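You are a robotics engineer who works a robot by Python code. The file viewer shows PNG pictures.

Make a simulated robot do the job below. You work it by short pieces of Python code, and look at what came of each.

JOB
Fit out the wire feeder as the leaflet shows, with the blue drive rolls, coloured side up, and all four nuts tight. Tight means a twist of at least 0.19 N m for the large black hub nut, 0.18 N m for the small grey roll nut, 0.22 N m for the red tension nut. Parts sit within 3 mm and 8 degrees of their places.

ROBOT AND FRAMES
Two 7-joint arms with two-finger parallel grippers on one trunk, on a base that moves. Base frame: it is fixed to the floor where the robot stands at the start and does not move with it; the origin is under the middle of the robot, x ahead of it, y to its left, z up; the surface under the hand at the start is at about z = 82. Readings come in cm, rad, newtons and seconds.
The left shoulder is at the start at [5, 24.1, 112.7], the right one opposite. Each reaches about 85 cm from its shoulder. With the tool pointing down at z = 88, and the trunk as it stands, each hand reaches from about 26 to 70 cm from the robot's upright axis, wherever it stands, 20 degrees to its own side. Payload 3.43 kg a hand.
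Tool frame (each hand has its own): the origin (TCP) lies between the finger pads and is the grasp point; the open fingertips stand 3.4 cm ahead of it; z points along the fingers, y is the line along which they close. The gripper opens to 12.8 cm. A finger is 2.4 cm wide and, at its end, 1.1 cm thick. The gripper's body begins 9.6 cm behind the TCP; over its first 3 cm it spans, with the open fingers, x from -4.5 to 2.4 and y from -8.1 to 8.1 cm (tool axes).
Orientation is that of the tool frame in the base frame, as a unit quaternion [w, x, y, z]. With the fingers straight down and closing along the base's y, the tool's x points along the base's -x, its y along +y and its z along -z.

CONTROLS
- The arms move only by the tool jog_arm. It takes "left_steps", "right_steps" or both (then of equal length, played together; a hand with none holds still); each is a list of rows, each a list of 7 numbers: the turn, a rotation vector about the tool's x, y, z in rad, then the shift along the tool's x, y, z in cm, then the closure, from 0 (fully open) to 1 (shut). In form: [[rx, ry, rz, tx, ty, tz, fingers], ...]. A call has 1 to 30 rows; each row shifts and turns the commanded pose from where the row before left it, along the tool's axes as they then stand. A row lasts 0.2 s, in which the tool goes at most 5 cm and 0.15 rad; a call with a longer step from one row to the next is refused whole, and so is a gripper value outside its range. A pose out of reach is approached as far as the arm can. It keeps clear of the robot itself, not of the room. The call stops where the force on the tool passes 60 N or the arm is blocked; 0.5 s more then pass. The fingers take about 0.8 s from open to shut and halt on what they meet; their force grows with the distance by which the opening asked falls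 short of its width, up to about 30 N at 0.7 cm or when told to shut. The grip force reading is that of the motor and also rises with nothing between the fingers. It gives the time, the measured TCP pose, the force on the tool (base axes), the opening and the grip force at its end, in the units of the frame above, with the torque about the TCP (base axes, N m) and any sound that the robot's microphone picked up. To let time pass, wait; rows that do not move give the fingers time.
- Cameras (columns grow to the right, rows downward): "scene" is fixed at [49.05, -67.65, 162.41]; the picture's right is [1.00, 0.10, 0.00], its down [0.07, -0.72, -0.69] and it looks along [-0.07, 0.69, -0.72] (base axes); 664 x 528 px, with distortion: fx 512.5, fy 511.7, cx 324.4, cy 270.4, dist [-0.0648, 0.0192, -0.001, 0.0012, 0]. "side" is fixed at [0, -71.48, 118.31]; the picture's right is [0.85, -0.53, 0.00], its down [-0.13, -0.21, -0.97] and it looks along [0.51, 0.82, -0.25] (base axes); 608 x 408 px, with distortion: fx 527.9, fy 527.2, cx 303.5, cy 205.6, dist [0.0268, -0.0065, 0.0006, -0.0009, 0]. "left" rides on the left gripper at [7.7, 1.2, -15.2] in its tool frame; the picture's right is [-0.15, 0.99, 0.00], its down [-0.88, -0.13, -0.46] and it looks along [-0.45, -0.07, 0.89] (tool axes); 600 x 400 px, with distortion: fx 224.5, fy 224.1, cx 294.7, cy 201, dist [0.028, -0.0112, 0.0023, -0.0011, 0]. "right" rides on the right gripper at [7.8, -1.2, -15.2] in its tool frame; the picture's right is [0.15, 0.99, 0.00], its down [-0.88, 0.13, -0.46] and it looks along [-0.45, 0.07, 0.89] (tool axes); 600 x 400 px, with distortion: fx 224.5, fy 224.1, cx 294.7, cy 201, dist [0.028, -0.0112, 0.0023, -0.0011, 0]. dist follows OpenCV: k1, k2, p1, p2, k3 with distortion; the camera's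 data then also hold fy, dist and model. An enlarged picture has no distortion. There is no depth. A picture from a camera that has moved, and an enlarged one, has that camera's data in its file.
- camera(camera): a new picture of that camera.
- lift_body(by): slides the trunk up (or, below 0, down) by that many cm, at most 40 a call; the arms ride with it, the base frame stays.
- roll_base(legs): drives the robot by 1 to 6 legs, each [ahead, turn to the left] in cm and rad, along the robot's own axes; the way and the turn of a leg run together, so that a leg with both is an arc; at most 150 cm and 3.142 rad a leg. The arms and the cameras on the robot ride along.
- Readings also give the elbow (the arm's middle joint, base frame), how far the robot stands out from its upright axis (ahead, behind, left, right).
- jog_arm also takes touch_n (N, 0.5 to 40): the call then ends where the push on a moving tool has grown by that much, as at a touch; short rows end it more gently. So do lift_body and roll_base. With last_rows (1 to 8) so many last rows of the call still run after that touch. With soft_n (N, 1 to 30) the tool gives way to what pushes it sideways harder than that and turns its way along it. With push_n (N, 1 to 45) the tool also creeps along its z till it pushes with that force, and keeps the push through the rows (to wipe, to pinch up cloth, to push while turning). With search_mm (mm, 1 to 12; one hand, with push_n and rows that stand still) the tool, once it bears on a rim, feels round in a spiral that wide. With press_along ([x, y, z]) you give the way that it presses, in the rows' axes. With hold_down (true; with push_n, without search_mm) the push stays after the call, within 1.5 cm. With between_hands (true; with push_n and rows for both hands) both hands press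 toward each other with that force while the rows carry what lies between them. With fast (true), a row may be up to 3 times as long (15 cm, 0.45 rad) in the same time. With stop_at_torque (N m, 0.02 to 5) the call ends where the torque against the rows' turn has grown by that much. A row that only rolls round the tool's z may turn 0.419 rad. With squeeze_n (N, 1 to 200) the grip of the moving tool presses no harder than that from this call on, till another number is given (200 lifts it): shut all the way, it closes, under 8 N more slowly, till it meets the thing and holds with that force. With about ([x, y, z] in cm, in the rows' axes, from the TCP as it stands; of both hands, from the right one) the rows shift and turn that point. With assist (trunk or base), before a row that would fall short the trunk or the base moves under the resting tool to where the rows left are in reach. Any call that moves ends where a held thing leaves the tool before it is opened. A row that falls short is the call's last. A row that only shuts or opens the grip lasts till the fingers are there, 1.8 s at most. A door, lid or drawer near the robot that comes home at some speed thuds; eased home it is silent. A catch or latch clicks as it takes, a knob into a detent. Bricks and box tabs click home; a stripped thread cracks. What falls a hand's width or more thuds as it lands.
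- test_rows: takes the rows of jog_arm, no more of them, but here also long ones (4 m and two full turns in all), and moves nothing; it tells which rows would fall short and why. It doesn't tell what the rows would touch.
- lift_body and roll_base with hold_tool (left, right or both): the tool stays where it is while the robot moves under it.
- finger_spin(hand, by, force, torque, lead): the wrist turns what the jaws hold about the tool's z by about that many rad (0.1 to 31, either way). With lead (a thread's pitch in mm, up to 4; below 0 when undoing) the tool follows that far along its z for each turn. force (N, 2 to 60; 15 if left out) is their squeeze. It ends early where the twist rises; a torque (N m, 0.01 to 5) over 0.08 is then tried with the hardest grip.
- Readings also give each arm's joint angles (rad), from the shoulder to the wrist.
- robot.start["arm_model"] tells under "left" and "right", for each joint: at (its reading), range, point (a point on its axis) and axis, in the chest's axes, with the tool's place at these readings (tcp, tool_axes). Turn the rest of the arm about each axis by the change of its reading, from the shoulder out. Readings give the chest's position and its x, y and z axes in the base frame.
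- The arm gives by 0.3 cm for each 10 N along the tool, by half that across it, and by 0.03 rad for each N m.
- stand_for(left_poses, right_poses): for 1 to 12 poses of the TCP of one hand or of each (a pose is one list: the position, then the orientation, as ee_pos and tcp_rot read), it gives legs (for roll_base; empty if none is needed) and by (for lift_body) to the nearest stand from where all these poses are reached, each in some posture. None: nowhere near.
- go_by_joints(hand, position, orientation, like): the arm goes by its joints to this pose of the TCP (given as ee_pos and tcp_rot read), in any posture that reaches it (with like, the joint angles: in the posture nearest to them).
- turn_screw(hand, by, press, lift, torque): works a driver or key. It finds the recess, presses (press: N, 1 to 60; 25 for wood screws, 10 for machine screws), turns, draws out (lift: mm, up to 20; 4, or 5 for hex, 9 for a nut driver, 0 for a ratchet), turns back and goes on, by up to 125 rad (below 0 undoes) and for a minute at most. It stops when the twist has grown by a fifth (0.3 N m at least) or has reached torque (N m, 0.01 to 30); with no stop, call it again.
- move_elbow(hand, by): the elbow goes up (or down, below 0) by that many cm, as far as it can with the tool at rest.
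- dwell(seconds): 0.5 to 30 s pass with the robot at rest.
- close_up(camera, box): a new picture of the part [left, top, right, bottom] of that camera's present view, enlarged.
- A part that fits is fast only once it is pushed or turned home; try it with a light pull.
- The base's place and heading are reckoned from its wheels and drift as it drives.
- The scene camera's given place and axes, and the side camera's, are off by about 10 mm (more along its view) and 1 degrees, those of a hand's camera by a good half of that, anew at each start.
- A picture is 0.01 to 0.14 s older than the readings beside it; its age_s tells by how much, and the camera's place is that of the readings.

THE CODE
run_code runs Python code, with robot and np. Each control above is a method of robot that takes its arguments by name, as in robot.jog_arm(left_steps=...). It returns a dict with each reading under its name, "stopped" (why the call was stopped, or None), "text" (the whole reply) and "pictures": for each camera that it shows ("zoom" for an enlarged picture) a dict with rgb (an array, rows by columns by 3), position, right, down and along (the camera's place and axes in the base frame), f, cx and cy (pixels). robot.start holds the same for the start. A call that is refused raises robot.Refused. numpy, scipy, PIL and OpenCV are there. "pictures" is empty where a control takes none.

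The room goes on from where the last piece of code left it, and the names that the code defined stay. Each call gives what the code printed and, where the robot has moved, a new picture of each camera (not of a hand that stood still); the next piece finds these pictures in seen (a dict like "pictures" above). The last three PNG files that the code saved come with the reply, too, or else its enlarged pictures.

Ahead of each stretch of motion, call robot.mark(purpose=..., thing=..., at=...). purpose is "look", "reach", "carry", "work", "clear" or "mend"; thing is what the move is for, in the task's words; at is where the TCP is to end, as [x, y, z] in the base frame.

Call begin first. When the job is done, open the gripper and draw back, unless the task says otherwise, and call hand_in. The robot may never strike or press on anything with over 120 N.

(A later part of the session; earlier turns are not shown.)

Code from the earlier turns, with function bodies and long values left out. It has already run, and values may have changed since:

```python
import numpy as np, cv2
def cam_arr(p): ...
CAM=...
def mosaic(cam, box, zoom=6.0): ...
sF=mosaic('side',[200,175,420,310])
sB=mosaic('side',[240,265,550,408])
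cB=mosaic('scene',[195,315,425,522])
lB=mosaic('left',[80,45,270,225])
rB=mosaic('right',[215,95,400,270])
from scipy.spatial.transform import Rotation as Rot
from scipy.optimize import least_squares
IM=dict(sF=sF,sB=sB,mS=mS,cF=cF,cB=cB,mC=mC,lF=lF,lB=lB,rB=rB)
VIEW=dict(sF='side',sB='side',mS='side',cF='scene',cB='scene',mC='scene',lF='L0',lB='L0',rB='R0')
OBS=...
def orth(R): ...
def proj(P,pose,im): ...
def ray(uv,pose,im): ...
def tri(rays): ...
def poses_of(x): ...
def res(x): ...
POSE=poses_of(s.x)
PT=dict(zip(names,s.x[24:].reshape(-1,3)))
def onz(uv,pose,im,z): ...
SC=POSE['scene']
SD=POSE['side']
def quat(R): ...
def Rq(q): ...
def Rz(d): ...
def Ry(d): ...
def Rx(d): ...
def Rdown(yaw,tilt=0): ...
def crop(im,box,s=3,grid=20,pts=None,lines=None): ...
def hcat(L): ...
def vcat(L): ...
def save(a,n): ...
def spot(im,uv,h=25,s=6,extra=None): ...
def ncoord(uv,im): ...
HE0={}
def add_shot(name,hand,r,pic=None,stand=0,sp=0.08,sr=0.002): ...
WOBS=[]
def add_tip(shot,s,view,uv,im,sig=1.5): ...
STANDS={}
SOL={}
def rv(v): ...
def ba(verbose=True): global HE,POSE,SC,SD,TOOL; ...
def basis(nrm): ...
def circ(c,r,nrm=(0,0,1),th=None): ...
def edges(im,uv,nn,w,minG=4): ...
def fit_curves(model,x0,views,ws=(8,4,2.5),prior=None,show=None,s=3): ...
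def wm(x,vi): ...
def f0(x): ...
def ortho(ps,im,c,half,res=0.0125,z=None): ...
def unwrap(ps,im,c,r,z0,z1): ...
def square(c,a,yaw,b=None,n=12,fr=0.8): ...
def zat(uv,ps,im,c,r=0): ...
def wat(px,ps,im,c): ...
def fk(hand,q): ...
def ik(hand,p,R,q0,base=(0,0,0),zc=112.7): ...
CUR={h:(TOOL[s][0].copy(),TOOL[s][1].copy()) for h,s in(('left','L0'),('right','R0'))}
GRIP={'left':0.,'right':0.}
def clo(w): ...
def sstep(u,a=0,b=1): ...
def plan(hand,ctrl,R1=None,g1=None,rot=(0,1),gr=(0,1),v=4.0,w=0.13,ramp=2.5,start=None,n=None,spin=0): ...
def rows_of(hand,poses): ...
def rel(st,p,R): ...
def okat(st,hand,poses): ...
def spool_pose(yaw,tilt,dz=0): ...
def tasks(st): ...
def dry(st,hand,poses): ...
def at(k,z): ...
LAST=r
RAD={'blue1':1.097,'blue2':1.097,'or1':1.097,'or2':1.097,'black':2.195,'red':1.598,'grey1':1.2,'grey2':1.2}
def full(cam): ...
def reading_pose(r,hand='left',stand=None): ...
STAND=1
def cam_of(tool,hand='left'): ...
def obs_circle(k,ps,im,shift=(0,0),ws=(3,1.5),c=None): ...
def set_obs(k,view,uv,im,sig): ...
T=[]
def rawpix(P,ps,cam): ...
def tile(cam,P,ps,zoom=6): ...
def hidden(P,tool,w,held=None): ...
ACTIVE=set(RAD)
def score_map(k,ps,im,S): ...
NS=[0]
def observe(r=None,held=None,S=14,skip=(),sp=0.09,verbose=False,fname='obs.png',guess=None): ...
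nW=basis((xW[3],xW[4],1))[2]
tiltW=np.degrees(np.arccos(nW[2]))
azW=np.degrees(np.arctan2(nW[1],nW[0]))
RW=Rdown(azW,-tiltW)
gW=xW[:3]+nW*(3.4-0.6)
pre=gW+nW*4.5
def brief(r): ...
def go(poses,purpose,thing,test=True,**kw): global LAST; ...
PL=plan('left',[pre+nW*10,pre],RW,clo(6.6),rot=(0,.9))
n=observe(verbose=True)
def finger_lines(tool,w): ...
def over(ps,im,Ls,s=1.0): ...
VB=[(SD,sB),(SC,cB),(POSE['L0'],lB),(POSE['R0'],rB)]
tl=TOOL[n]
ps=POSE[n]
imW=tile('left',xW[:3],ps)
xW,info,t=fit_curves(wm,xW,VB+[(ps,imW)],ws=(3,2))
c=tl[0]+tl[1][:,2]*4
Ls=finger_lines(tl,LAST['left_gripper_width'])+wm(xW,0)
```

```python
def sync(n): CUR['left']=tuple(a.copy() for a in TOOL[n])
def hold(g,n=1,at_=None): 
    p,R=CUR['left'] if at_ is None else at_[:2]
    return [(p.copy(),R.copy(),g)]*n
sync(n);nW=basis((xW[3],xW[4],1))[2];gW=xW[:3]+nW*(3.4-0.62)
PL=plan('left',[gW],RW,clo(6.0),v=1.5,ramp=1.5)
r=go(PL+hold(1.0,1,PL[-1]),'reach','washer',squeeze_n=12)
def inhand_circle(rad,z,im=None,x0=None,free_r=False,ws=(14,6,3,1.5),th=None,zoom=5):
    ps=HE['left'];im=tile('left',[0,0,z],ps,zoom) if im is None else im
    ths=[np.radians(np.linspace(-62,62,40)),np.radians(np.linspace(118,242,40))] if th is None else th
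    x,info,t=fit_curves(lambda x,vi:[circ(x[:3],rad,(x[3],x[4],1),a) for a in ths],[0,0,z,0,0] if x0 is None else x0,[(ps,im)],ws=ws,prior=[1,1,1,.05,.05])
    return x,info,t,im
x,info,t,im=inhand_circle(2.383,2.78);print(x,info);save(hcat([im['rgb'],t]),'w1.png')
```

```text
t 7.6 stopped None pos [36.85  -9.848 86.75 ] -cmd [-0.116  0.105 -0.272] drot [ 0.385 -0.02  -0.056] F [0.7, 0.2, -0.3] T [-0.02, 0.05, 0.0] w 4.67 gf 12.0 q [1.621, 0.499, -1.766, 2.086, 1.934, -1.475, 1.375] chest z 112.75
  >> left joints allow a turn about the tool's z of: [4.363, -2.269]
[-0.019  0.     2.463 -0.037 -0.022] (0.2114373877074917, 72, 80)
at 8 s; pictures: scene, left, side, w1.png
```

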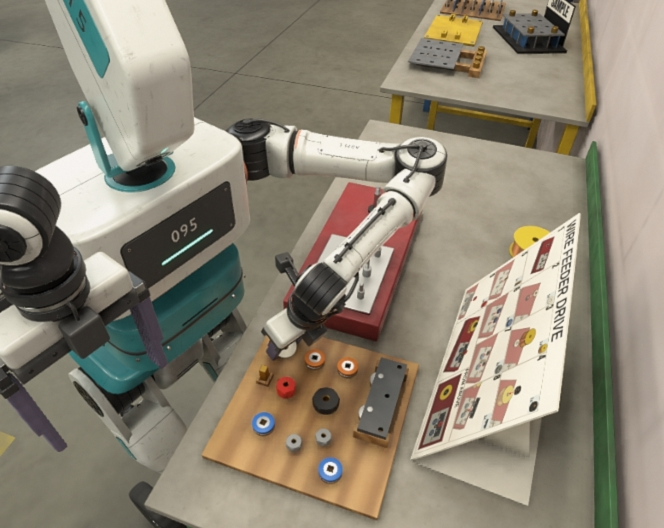

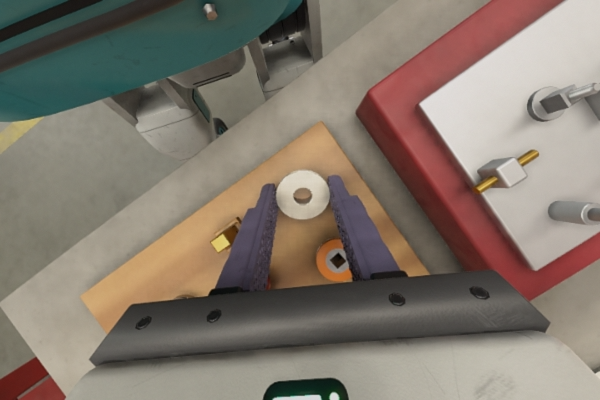

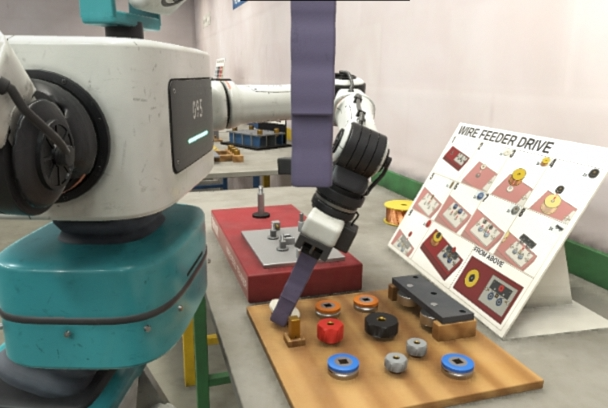

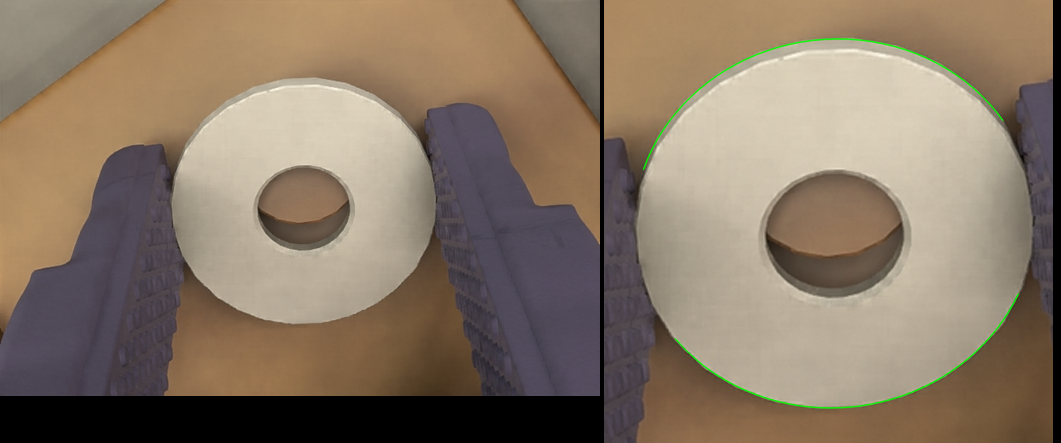

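```python
n=observe(held=(2.4,2.5,3.1))
A1=np.radians(np.linspace(-62,62,40));A2=A1+np.pi
def wash_model(x,vi):
    nr=basis((x[3],x[4],1))[2]
    return [circ(x[:3]+nr*x[5],2.39,nr,A1),circ(x[:3],2.383,nr,A2),circ(x[:3],0.82,nr,A1)]
x,info,t=fit_curves(wash_model,[0,0,2.7,0,0,.28],[(HE['left'],im)],ws=(8,4,2),prior=[1,1,1,.02,.02,.02]);print(x,info)
print('expected in tool',TOOL[n][1].T@(xW[:3]-TOOL[n][0]))
Ls=finger_lines(TOOL[n],4.67)+wm(xW,0)
save(hcat([t,over(SD,tile('side',xW[:3],SD),Ls,1.5)]),'w2.png')
```

```text
Traceback (most recent call last):
  File "code28", line 2, in <module>
    n=observe(held=(2.4,2.5,3.1))
  File "code24", line 50, in observe
    sc=sum(score_map(k,ps,im,S) for k,im in ims.items());j,i=np.unravel_index(sc.argmax(),sc.shape);sh=np.array([i-S,j-S],float)
                                                                              ^^^^^^^^^
AttributeError: 'int' object has no attribute 'argmax'
at 8 s; pictures: none, as the robot has not moved
```

```python
A1=np.radians(np.linspace(-62,62,40));A2=A1+np.pi
def wash_model(x,vi):
    nr=basis((x[3],x[4],1))[2]
    return [circ(x[:3]+nr*x[5],2.39,nr,A1),circ(x[:3],2.383,nr,A2)]
x,info,t=fit_curves(wash_model,[0,0,2.7,0,0,.28],[(HE['left'],im)],ws=(8,4,2),prior=[1,1,1,.005,.005,.01]);print(x,info)
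tl=reading_pose(LAST)
print('expected in tool by reading',tl[1].T@(xW[:3]-tl[0]))
Ls=finger_lines(tl,4.67)+wm(xW,0)
save(hcat([t,over(SD,tile('side',xW[:3],SD),Ls,1.5)]),'w2.png')
```

```text
[-0.117 -0.006  2.543  0.    -0.018  0.28 ] (0.1557877708166211, 81, 80)
expected in tool by reading [-0.043 -0.011  2.468]
at 8 s; pictures: w2.png
```

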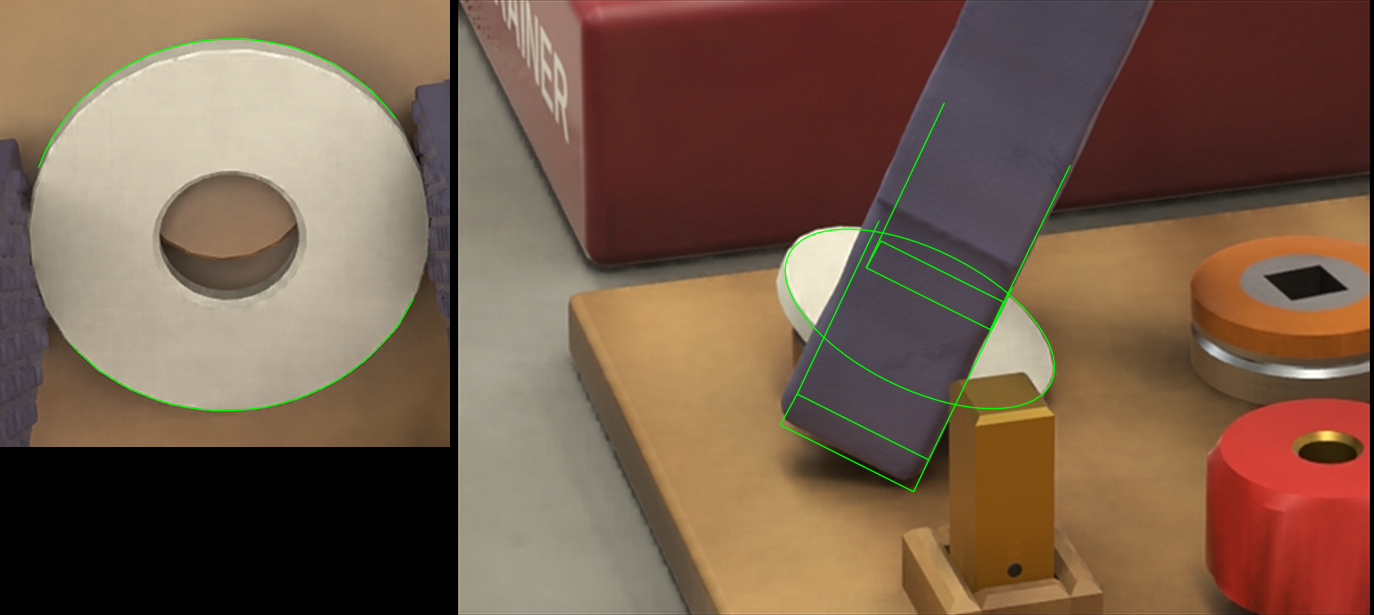

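```python
HW=np.array([-0.12,0,2.57])
p0=CUR['left'][0]+[-0.09,0.08,-0.12];CUR['left']=(p0,CUR['left'][1])
R1=Rdown(azW);hov=at('spindle',94.05+0.3+0.7)-R1@HW
PL=plan('left',[p0+[1,-1,9],[47,-3,101],[53,14,101],hov+[0,-2,3],hov],R1,rot=(0.08,0.7),v=3.8)
print(len(PL),np.array([p for p,_,_ in PL])[::2])
r=go(PL,'carry','washer')
```

```text
17 [[ 36.968  -9.945  87.639]
 [ 38.57   -9.572  93.322]
 [ 42.665  -5.989  98.173]
 [ 46.897  -0.282 100.148]
 [ 49.962   6.406 100.861]
 [ 51.8    13.605 100.922]
 [ 52.684  21.005 100.704]
 [ 52.999  28.306  99.369]
 [ 53.015  30.671  97.62 ]]
t 11.5 stopped None pos [53.221 30.699 97.73 ] -cmd [0.206 0.028 0.11 ] drot [ 0.255  0.023 -0.164] F [0.0, 0.8, 0.0] T [-0.03, -0.02, 0.01] w 4.66 gf 11.7 q [1.497, 2.25, -1.215, 2.204, 1.784, -1.782, -0.173] chest z 112.8
  >> left joints allow a turn about the tool's z of: [2.793, -3.316]
at 11 s; pictures: scene, left, side
```

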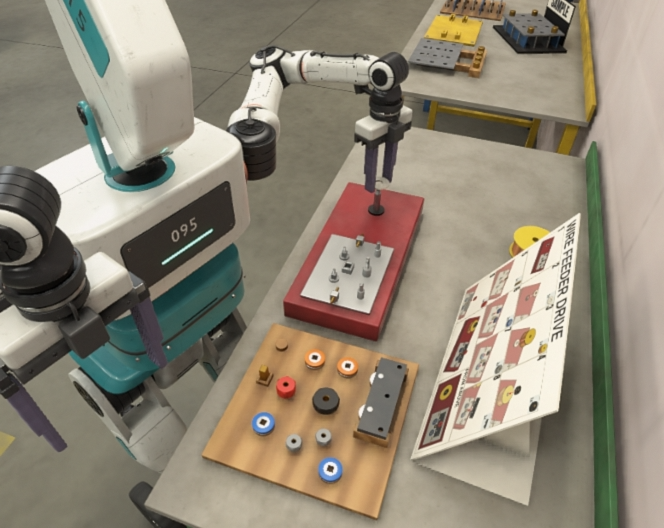

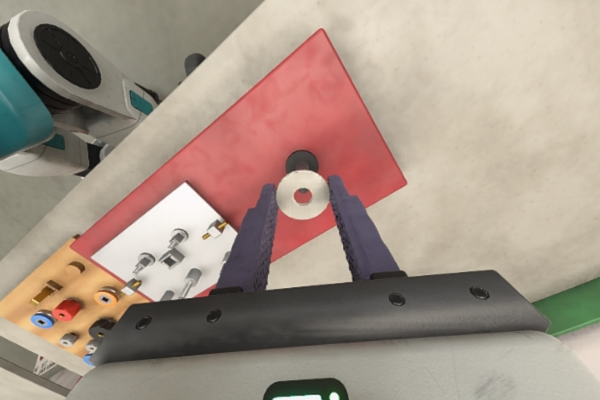

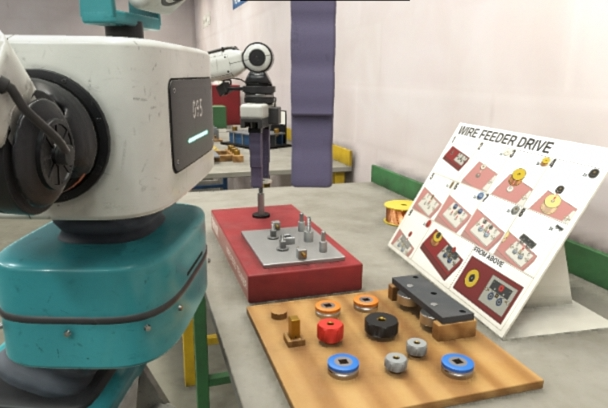

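```python
n=observe(held=(2.4,2.5,3.1),verbose=True)
tl=TOOL[n];ps=POSE[n]
im=tile('left',[1,0,3],HE['left'],5)
x,info,t=fit_curves(wash_model,[-.1,0,2.55,0,0,.28],[(HE['left'],im)],ws=(8,4,2),prior=[1,1,1,.005,.005,.01]);print(x,info)
cw=tl[0]+tl[1]@x[:3];print('washer world',cw,'spindle',PT['spindle'])
Ls=[circ(cw,2.383),circ(cw,.85),circ(at('spindle',87.5),1.95),circ(PT['spindle'],.4)]
a=tile('side',PT['spindle'],SD);b=tile('scene',PT['spindle'],SC)
def near(ps,im,c,Ls,h=130,s=2.5):
    u=proj(c,ps,im)[0];return crop(im,[u[0]-h,u[1]-h,u[0]+h,u[1]+h],s,0,lines=[proj(l,ps,im) for l in Ls])
save(hcat([near(SD,a,PT['spindle'],Ls),near(SC,b,PT['spindle'],Ls),near(ps,im,cw+[0,0,-3],Ls,220,1.5)]),'w3.png')
```

```text
cost 33.25621820975132 rms world 0.4306951934299222
('fix', 'side') [-0.045 -0.051  0.041] [-0.041 -0.323 -0.408]
('fix', 'scene') [-1.166 -0.109  0.739] [ 1.403 -0.216 -1.184]
('he', 'left') [ 0.848 -0.525 -0.196] [ 0.423  0.215 -0.318]
('he', 'right') [-0.191 -0.375  0.693] [ 1.116  0.195 -0.229]
('shot', 'L0') [ 0.039  0.026 -0.075] [-0.009  0.023  0.06 ]
('shot', 'R0') [-0.031 -0.024  0.045] [ 0.039  0.008 -0.002]
('shot', 'L1') [-0.058  0.027 -0.   ] [-0.003 -0.041 -0.07 ]
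('shot', 'L2') [ 0.074 -0.002  0.014] [ 0.048 -0.008  0.032]
('shot', 'L3') [-0.013 -0.025  0.01 ] [-0.065  0.032  0.044]
('stand', 1) [-0.043 -0.045 -0.003]
('tip', 0) [-0.027  0.078 -0.011]
L3 ['blue1', 'shaft1', 'shaft2'] max res 0.13 | tool [53.037 30.594 97.77 ] minus cmd [ 0.022 -0.077  0.15 ] rot deg [ 0.19   0.055 -0.087] | vs reading [-0.013 -0.025  0.01 ] [-0.065  0.032  0.044]
[-0.103 -0.002  2.481  0.    -0.02   0.28 ] (0.19901962756022767, 82, 80)
washer world [53.108 30.531 95.289] spindle [53.134 30.643 93.979]
at 11 s; pictures: obs.png, w3.png
```

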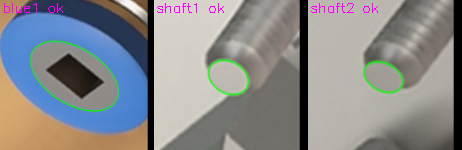

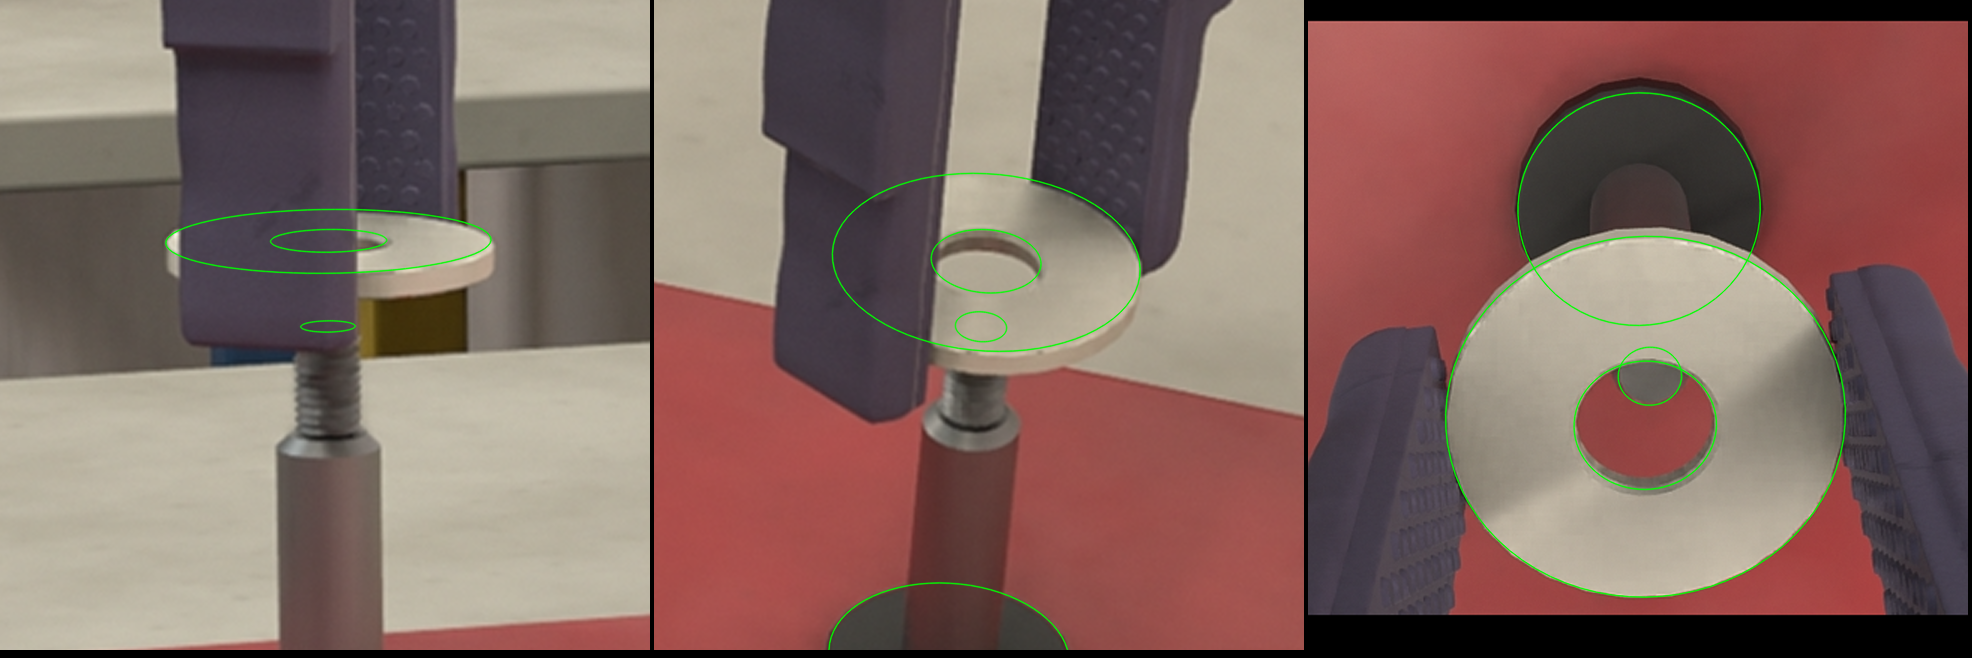

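```python
sync(n);CUR['left'][0][2]-=0.07
tg=CUR['left'][0]+np.r_[(PT['spindle']-cw)[:2],0]
PL=plan('left',[tg+[0,0,-0.5],tg+[0,0,-1],np.r_[tg[:2],90.47]],None,v=1.2,ramp=1.5)
r=go(PL,'carry','washer',touch_n=6)
a=tile('side',at('spindle',89),SD);b=tile('scene',at('spindle',89),SC)
save(hcat([near(SD,a,at('spindle',89),[]),near(SC,b,at('spindle',89),[])]),'w4.png')
```

```text
t 14.8 stopped None pos [53.147 30.762 90.58 ] -cmd [0.084 0.055 0.11 ] drot [ 0.065 -0.032 -0.044] F [-0.4, 0.9, 0.3] T [0.01, 0.0, -0.02] w 4.66 gf 11.9 q [1.403, 2.288, -1.442, 2.246, 1.655, -1.504, -0.194] chest z 112.78
  >> left joints allow a turn about the tool's z of: [2.793, -3.142]
at 15 s; pictures: scene, left, side, w4.png
```

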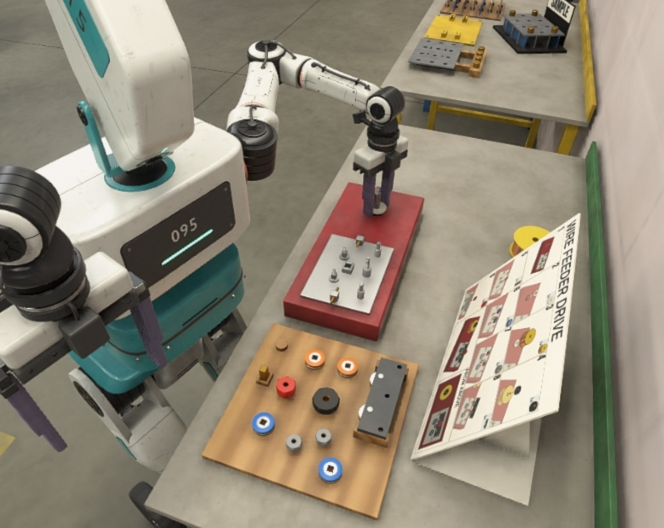

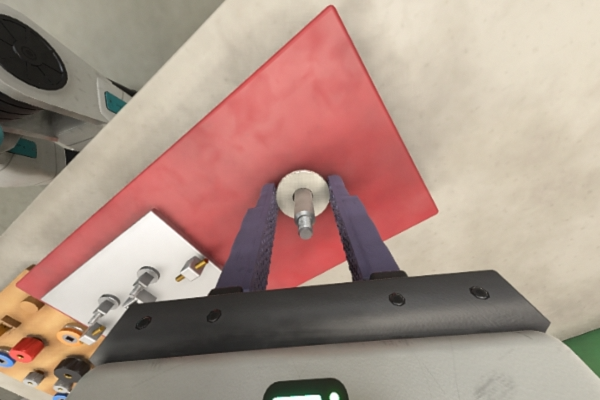

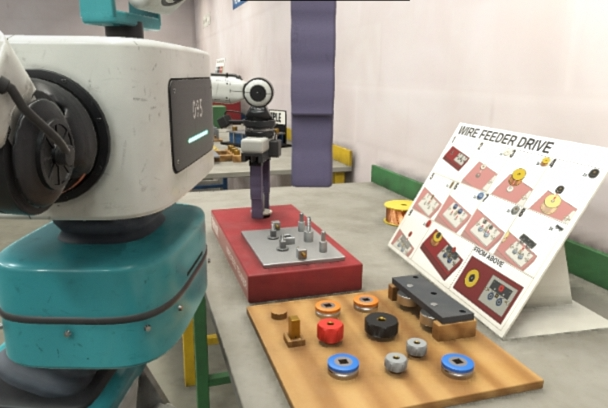

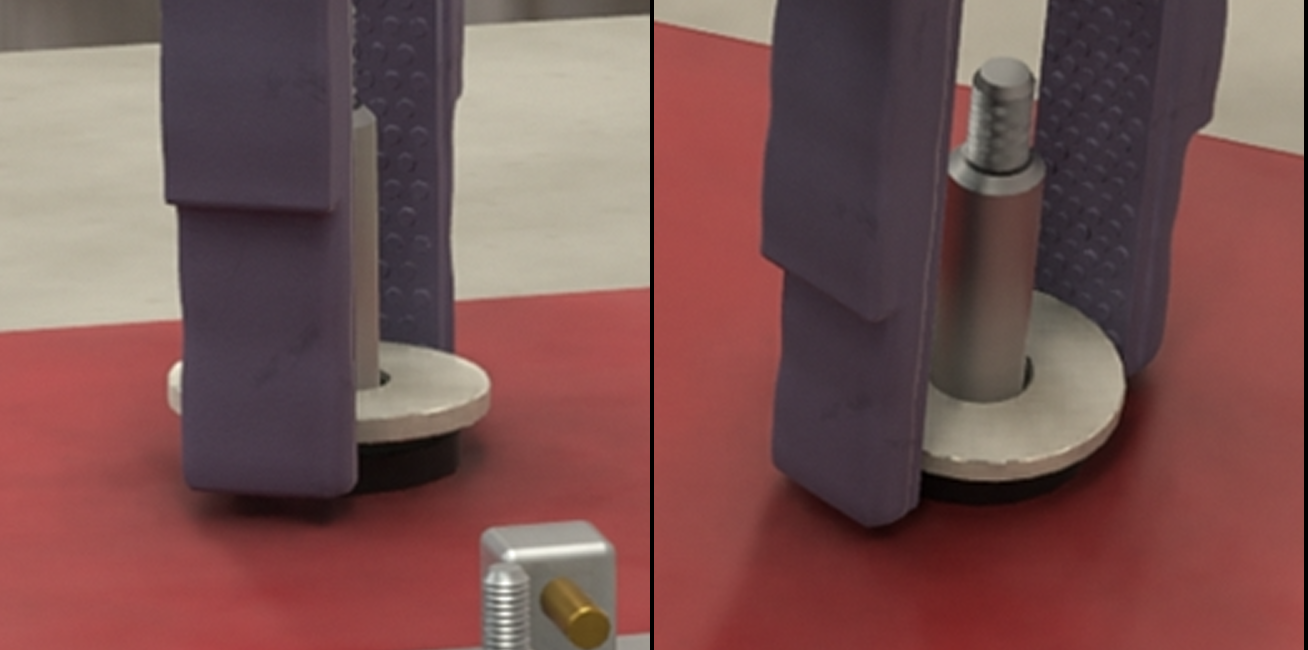

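```python
try: n=observe(held=(2.4,2.5,3.1),verbose=False)
except Exception as e: print('obs failed',e)
print(PT['spindle'],PT['spool'])
p0,R0_=CUR['left']
RS=Rdown(0,13);gS=PT['spool']+[0,0,-0.15];preS=gS+[-0.6,0,5.5]
op=hold(clo(6.5),2)
up=plan('left',[p0+[0,0,9],p0+[3,0,12],[72,27,101],preS+[-2,0,5],preS],RS,0.0,rot=(0.15,0.85),gr=(0.1,0.6),start=op[-1])
print(np.array([p for p,_,_ in up]))
print(robot.test_rows(left_steps=rows_of('left',op+up+[(gS,RS,0)]))['text'])
```

```text
L4 ['spindle'] max res 0.01 | tool [53.058 30.702 90.642] minus cmd [-0.005 -0.005  0.172] rot deg [ 0.07  -0.028 -0.063] | vs reading [ 0.043 -0.061  0.052] [ 0.005  0.004 -0.   ]
[53.147 30.688 93.953] [90.099 23.943 86.3  ]
[[ 53.066  30.707  91.216]
 [ 53.131  30.706  93.451]
 [ 53.564  30.685  97.149]
 [ 55.169  30.525 100.385]
 [ 58.465  29.997 101.54 ]
 [ 61.878  29.305 101.657]
 [ 65.2    28.588 101.431]
 [ 68.459  27.877 101.012]
 [ 71.7    27.177 100.456]
 [ 74.967  26.486  99.785]
 [ 78.285  25.806  98.955]
 [ 81.637  25.147  97.862]
 [ 84.928  24.545  96.34 ]
 [ 87.869  24.086  94.12 ]
 [ 89.186  23.953  92.325]
 [ 89.499  23.943  91.65 ]]
every row is in reach
at 15 s; pictures: scene, side, obs.png
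```

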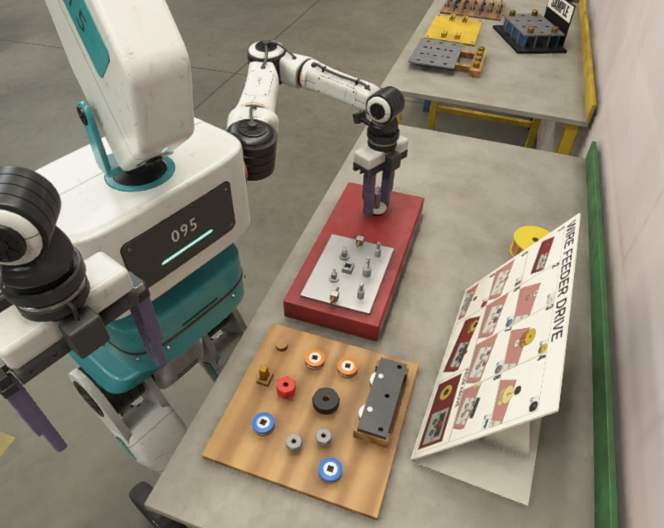

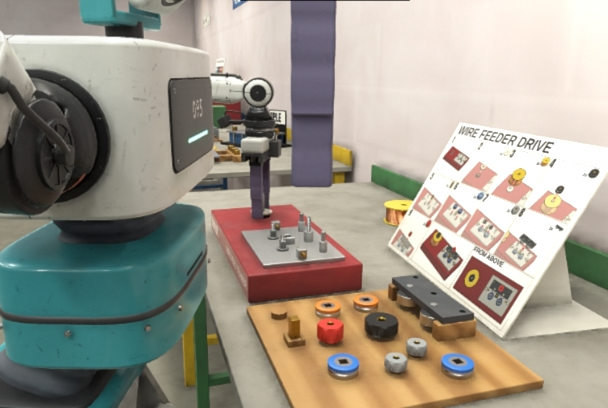

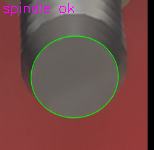

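```python
op=hold(clo(6.5),1)
r=go(op+plan('left',[p0+[0,0,5],p0+[1.5,-0.3,8]],start=op[-1],ramp=1.5),'clear','washer')
p1=CUR['left'][0]
PL=plan('left',[p1+[8,-1.5,3],preS+[-4,0.3,6],preS],RS,0.0,rot=(0.05,0.85),gr=(0.0,0.6))
r=go(PL,'reach','spool')
```

```text
t 16.7 stopped None pos [54.74 30.23 98.77] -cmd [ 0.178 -0.177  0.3  ] drot [ 0.107  0.075 -0.063] F [0.8, -0.2, -0.1] T [0.0, -0.02, 0.0] w 6.46 gf 0.1 q [1.37, 2.215, -1.129, 2.152, 1.824, -1.737, -0.171] chest z 112.64
  >> left joints allow a turn about the tool's z of: [2.793, -3.491]
t 19.7 stopped None pos [89.621 23.896 91.78 ] -cmd [ 0.122 -0.048  0.13 ] drot [ 0.114  0.142 -0.158] F [0.9, 0.8, -0.1] T [0.01, 0.01, 0.0] w 12.58 gf 0.1 q [1.316, 1.164, -1.018, 0.874, 1.23, -1.529, 0.243] chest z 112.66
  >> left joints allow a turn about the tool's z of: [3.142, -2.793]
at 20 s; pictures: scene, left, side
```

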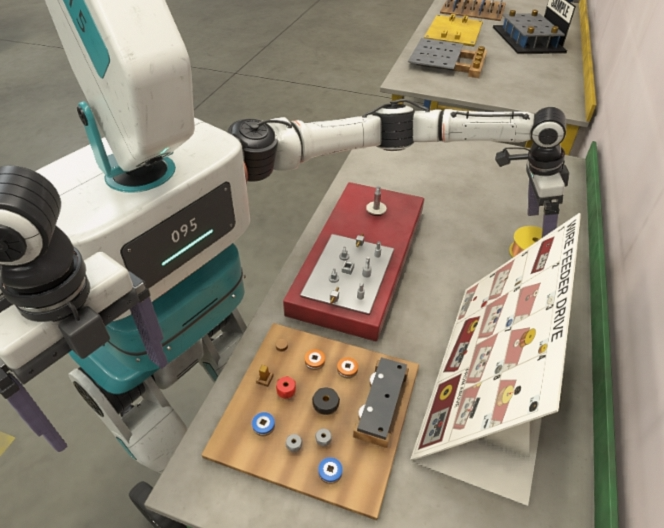

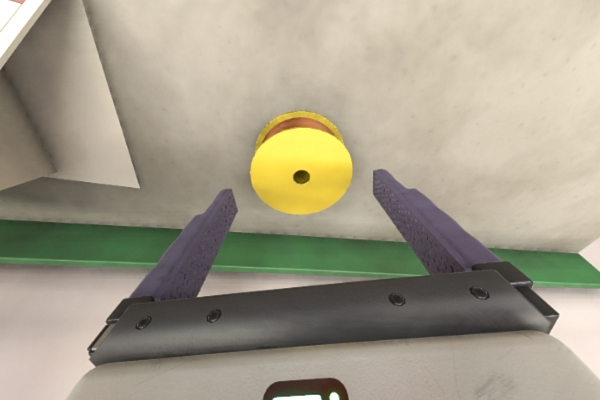

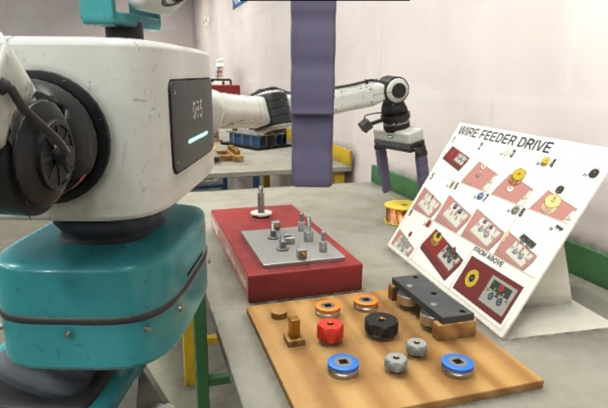

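```python
rc=robot.camera(camera='left');print(rc.keys(),rc['text'])
rt=robot.test_rows(left_steps=[[0,0,0,0,0,0,0]]);print(rt.keys())
def pic_tool(pic,stand=None):
    pc,Rc=cam_arr(pic);R=orth(Rc).T@HE0['left'][1];return dict(left_ee_pos=pc-R@HE0['left'][0],left_tcp_rot=quat(R))
tl=reading_pose(LAST);t2=reading_pose(pic_tool(rc['pictures']['left']));t3=reading_pose(pic_tool(seen['left']));print(tl[0],t2[0],t3[0],CUR['left'][0], LAST['pictures'].keys())
tl=((tl[0]+t2[0])/2,tl[1]);ps=cam_of(tl);im=tile('left',PT['spool']+[0,0,-1],ps,3)
x,info,t=fit_curves(lambda x,vi:[circ(x[:3],x[3]),circ(x[:3],x[4])],[*PT['spool'],5,.85],[(ps,im)],ws=(10,5,2),prior=[1,1,.02,1,1]);print(x,info)
a=tile('side',PT['spool'],SD);b=tile('scene',PT['spool'],SC);Ls=[circ(x[:3],x[3])]+finger_lines(tl,12.8)
save(hcat([t,near(SD,a,PT['spool'],Ls,180,2),near(SC,b,PT['spool'],Ls,180,2)]),'s1.png');xS=x
```

```text
dict_keys(['stopped', 'text', 'taken', 'pictures']) taken
dict_keys(['stopped', 'text', 'every row is in reach', 'pictures'])
[89.621 23.896 91.78 ] [89.382 23.908 91.785] [89.382 23.908 91.785] [89.499 23.943 91.65 ] dict_keys([])
[90.142 23.928 86.3    5.017  0.823] (0.2560949222938671, 139, 146)
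at 20 s; pictures: scene, side, s1.png
```

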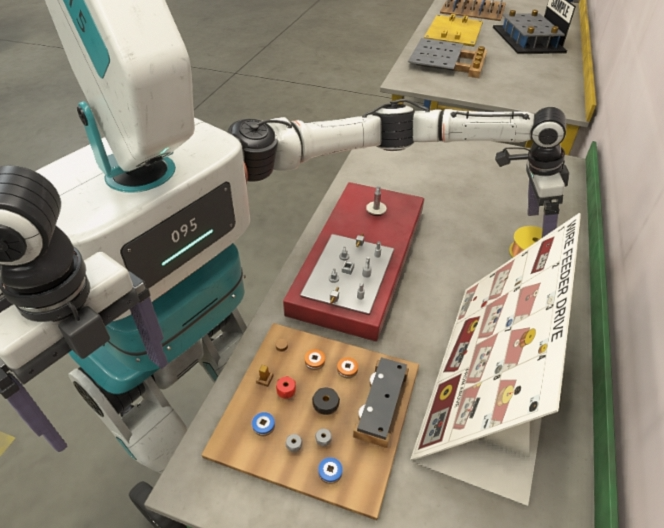

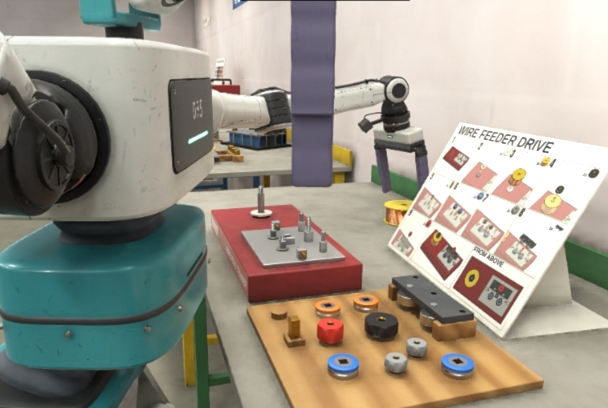

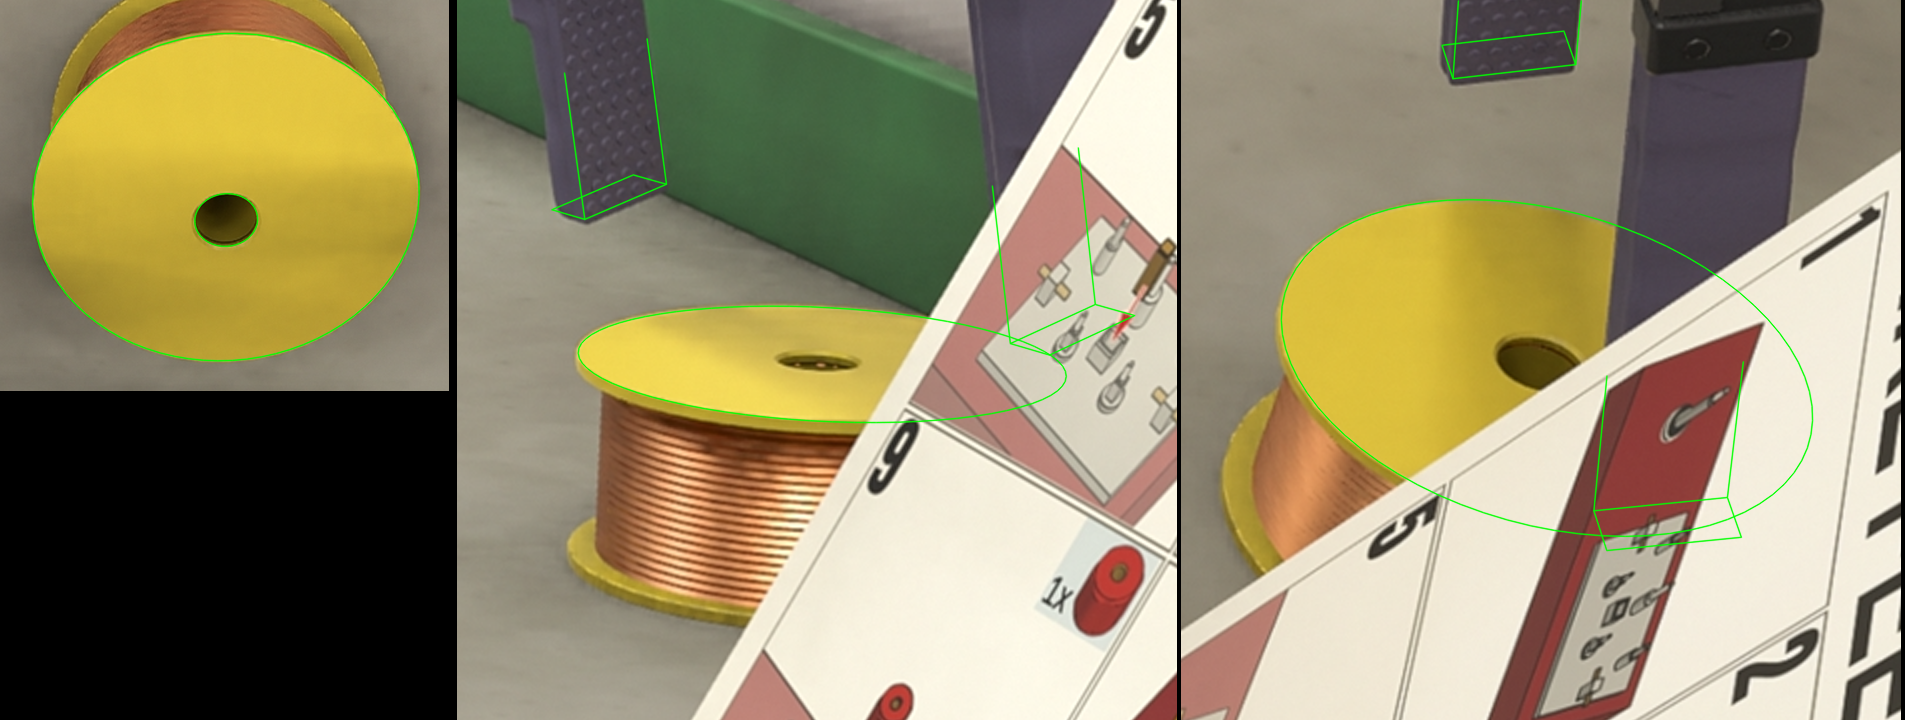

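```python
gS=np.array([90.1,23.95,86.25])
PL=plan('left',[gS],RS,clo(11.6),v=1.8,ramp=1.5,gr=(0.4,1))
r=go(PL+hold(1.0,1,PL[-1]),'reach','spool',squeeze_n=200)
```

```text
t 21.9 stopped None pos [90.402 23.954 86.51 ] -cmd [0.302 0.004 0.26 ] drot [ 0.114 -0.098 -0.158] F [-0.4, 1.2, -1.2] T [0.03, -0.08, -0.04] w 9.98 gf 30.4 q [1.206, 1.129, -1.012, 0.81, 1.251, -1.403, 0.222] chest z 112.66
  >> left joints allow a turn about the tool's z of: [3.142, -2.793]
at 22 s; pictures: scene, left, side
```

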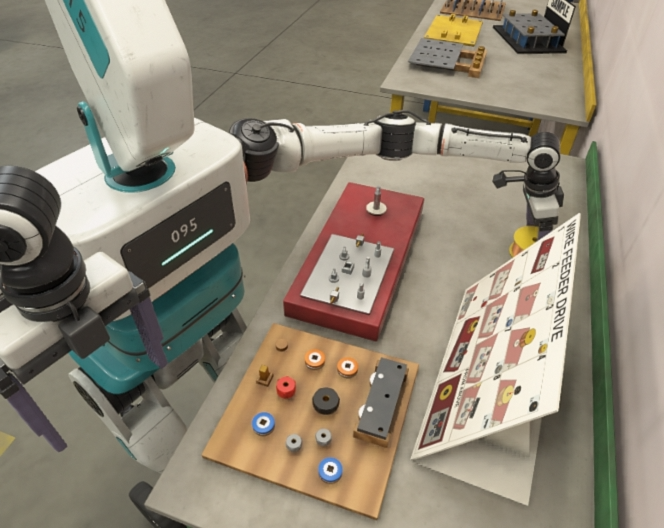

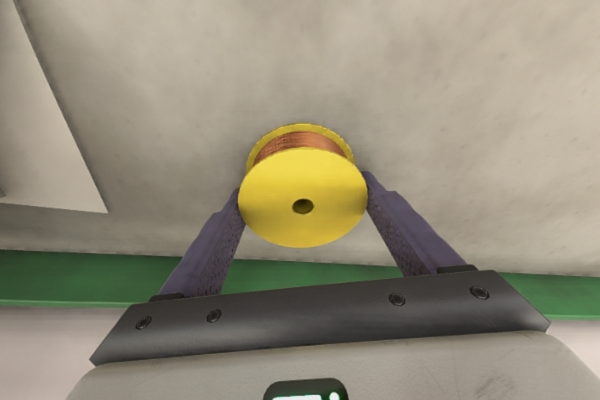

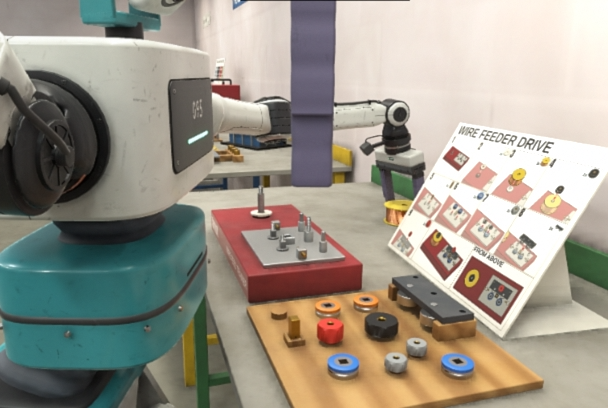

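```python
def spool_model(x,vi):
    nr=basis((x[3],x[4],1))[2]
    return [circ(x[:3],5.017,nr,A1),circ(x[:3],5.017,nr,A2),circ(x[:3],.823,nr),circ(x[:3]+nr*x[5],5.017,nr,np.radians(np.linspace(-60,60,40)))]
def spool_inhand(x0,pr=[1,1,1,.1,.1,.2]):
    im=tile('left',[0.5,0,1],HE['left'],2.6)
    return fit_curves(spool_model,x0,[(HE['left'],im)],ws=(10,5,2,1.5),prior=pr)
n0=CUR['left'][1].T@[0,0,-1.]
xS0,info,t0_=spool_inhand([0,0,0,n0[0]/n0[2],n0[1]/n0[2],4.3],[1,1,1,.001,.001,.3]);print(xS0,info)
hd=np.radians(-33.95);back=-9*np.array([np.cos(hd),np.sin(hd),0])
p0=CUR['left'][0];tg=at('spindle',100.6)-back
PL=plan('left',[p0+[-0.5,0,8],p0+[-12,1,14.5],tg],v=3.3,ramp=3)
r=go(PL,'carry','spool')
xS1,info,t=spool_inhand(xS0,[1,1,1,.1,.1,.001]);print(xS1,info);save(hcat([t0_,t]),'s2.png')
```

```text
[ 0.207 -0.013  0.052  0.231 -0.     4.114] (0.2530380887311012, 175, 193)
t 25.2 stopped None pos [ 60.797  25.662 100.82 ] -cmd [ 0.184 -0.     0.22 ] drot [ 0.114  0.029 -0.158] F [0.4, -0.7, -6.0] T [0.02, -0.02, 0.01] w 9.98 gf 30.0 q [1.321, 2.089, -1.007, 2.189, 1.719, -1.607, 0.735] chest z 112.73
  >> left joints allow a turn about the tool's z of: [3.665, -2.269]
[ 0.208 -0.012  0.031  0.232 -0.002  4.114] (0.274168852848103, 155, 193)
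at 25 s; pictures: scene, left, side, s2.png
```

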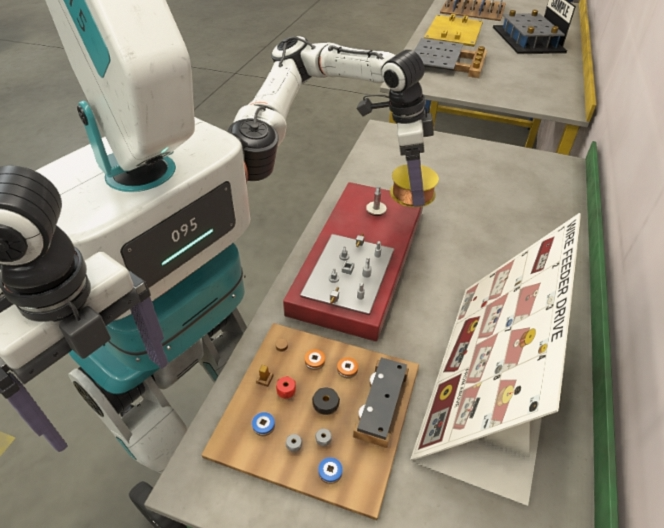

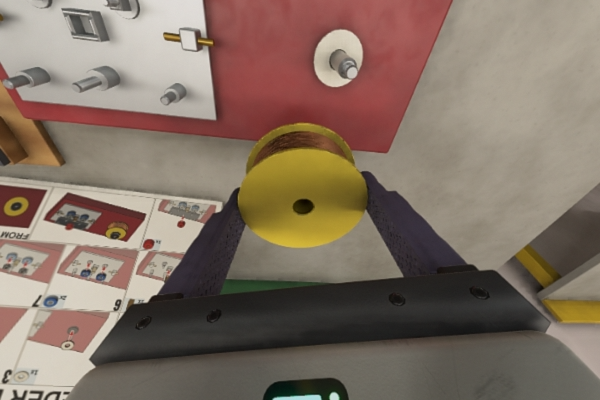

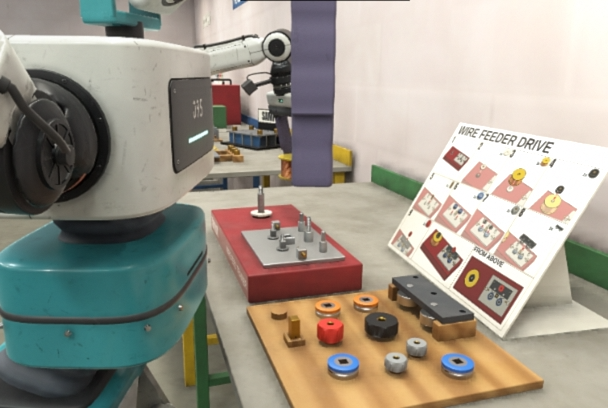

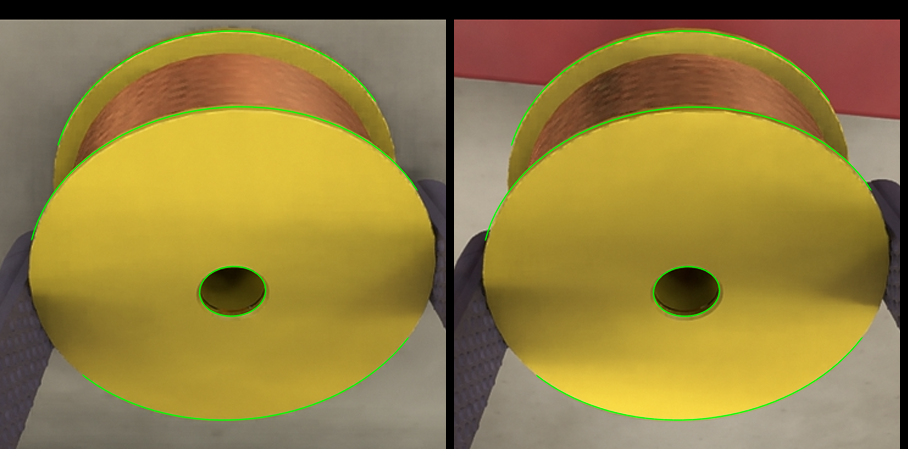

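```python
n=observe(held=(5,0,4.4),fname='obs0.png');print(PT['spindle'])
sync(n)
robot.mark(purpose='carry',thing='spool',at=[float(v) for v in at('spindle',100.6)])
r=robot.roll_base(legs=[[-9,0]]);LAST=r;print(r['robot x, y, heading'])
STANDS[2]=STANDS[1].copy();SOL['stand',2]=SOL['stand',1].copy();STAND=2
CUR['left']=(CUR['left'][0]+back,CUR['left'][1]);brief(r)
n=observe(held=(5,0,4.4),verbose=True,S=22)
xS1,info,t=spool_inhand(xS0,[1,1,1,.1,.1,.001]);print(xS1,info)
tl=TOOL[n];cs=tl[0]+tl[1]@xS1[:3];ax=tl[1]@basis((xS1[3],xS1[4],1))[2];print('spool top',cs,ax,PT['spindle'])
Ls=[circ(cs,5.017,ax),circ(cs+ax*4.4,5.017,ax),circ(PT['spindle'],.4)];c=at('spindle',96)
a=tile('side',c,SD);b=tile('scene',c,SC)
save(hcat([near(SD,a,c,Ls,200,2),near(SC,b,c,Ls,200,2)]),'s3.png')
```

```text
L5 ['pinA', 'spindle', 'stud'] max res 0.03 | tool [ 60.695  25.583 100.713] minus cmd [ 0.083 -0.079  0.113] rot deg [ 0.137  0.034 -0.21 ] | vs reading [-0.049 -0.024 -0.069] [ 0.023  0.006 -0.042]
[53.157 30.703 93.979]
[3.56, 1.76, -0.593]
t 26.7 stopped None pos [ 53.451  30.436 100.62 ] -cmd [ 0.222 -0.173 -0.093] drot [-0.023 -0.006  0.042] F [0.2, -0.2, -5.6] T [-0.01, 0.01, 0.0] w 9.98 gf 30.1 q [1.321, 2.089, -1.007, 2.187, 1.719, -1.607, 0.735] chest z 112.69
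cost 36.823172650488 rms world 0.42946284646663574
('fix', 'side') [-0.09  -0.126  0.066] [-0.048 -0.321 -0.408]
('fix', 'scene') [-1.147 -0.179  0.813] [ 1.401 -0.213 -1.185]
('he', 'left') [ 0.871 -0.52  -0.219] [ 0.431  0.181 -0.321]
('he', 'right') [-0.18  -0.375  0.667] [ 1.121  0.195 -0.227]
('shot', 'L0') [ 0.046  0.039 -0.068] [0.005 0.045 0.061]
('shot', 'R0') [-0.037 -0.036  0.051] [ 0.035  0.009 -0.002]
('shot', 'L1') [-0.05   0.029  0.005] [ 0.012 -0.033 -0.043]
('shot', 'L2') [ 0.066  0.013 -0.01 ] [0.05  0.014 0.045]
('shot', 'L3') [-0.024  0.02  -0.027] [-0.05   0.03   0.064]
('shot', 'L4') [ 0.058 -0.038  0.048] [ 0.003  0.005 -0.   ]
('shot', 'L5') [-0.047 -0.023 -0.09 ] [ 0.02  -0.006 -0.043]
('shot', 'L6') [-0.     0.     0.085] [-0.022 -0.064 -0.001]
('stand', 1) [-0.028 -0.042 -0.003]
('stand', 2) [-0.036  0.013 -0.006]
('tip', 0) [-0.026  0.087 -0.013]
L6 ['pinA', 'pinB', 'shaft1', 'shaft2', 'stud'] max res 0.17 | tool [ 53.412  30.479 100.747] minus cmd [ 0.183 -0.13   0.034] rot deg [-0.046 -0.07  -0.117] | vs reading [-0.     0.     0.085] [-0.022 -0.064 -0.001]
[ 0.227 -0.006 -0.004  0.232 -0.003  4.114] (0.32201185675683963, 156, 193)
spool top [ 53.19   30.474 100.7  ] [-0.    -0.001 -1.   ] [53.161 30.709 93.953]
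at 27 s; pictures: scene, right, left, side, obs0.png, obs.png, s3.png
```

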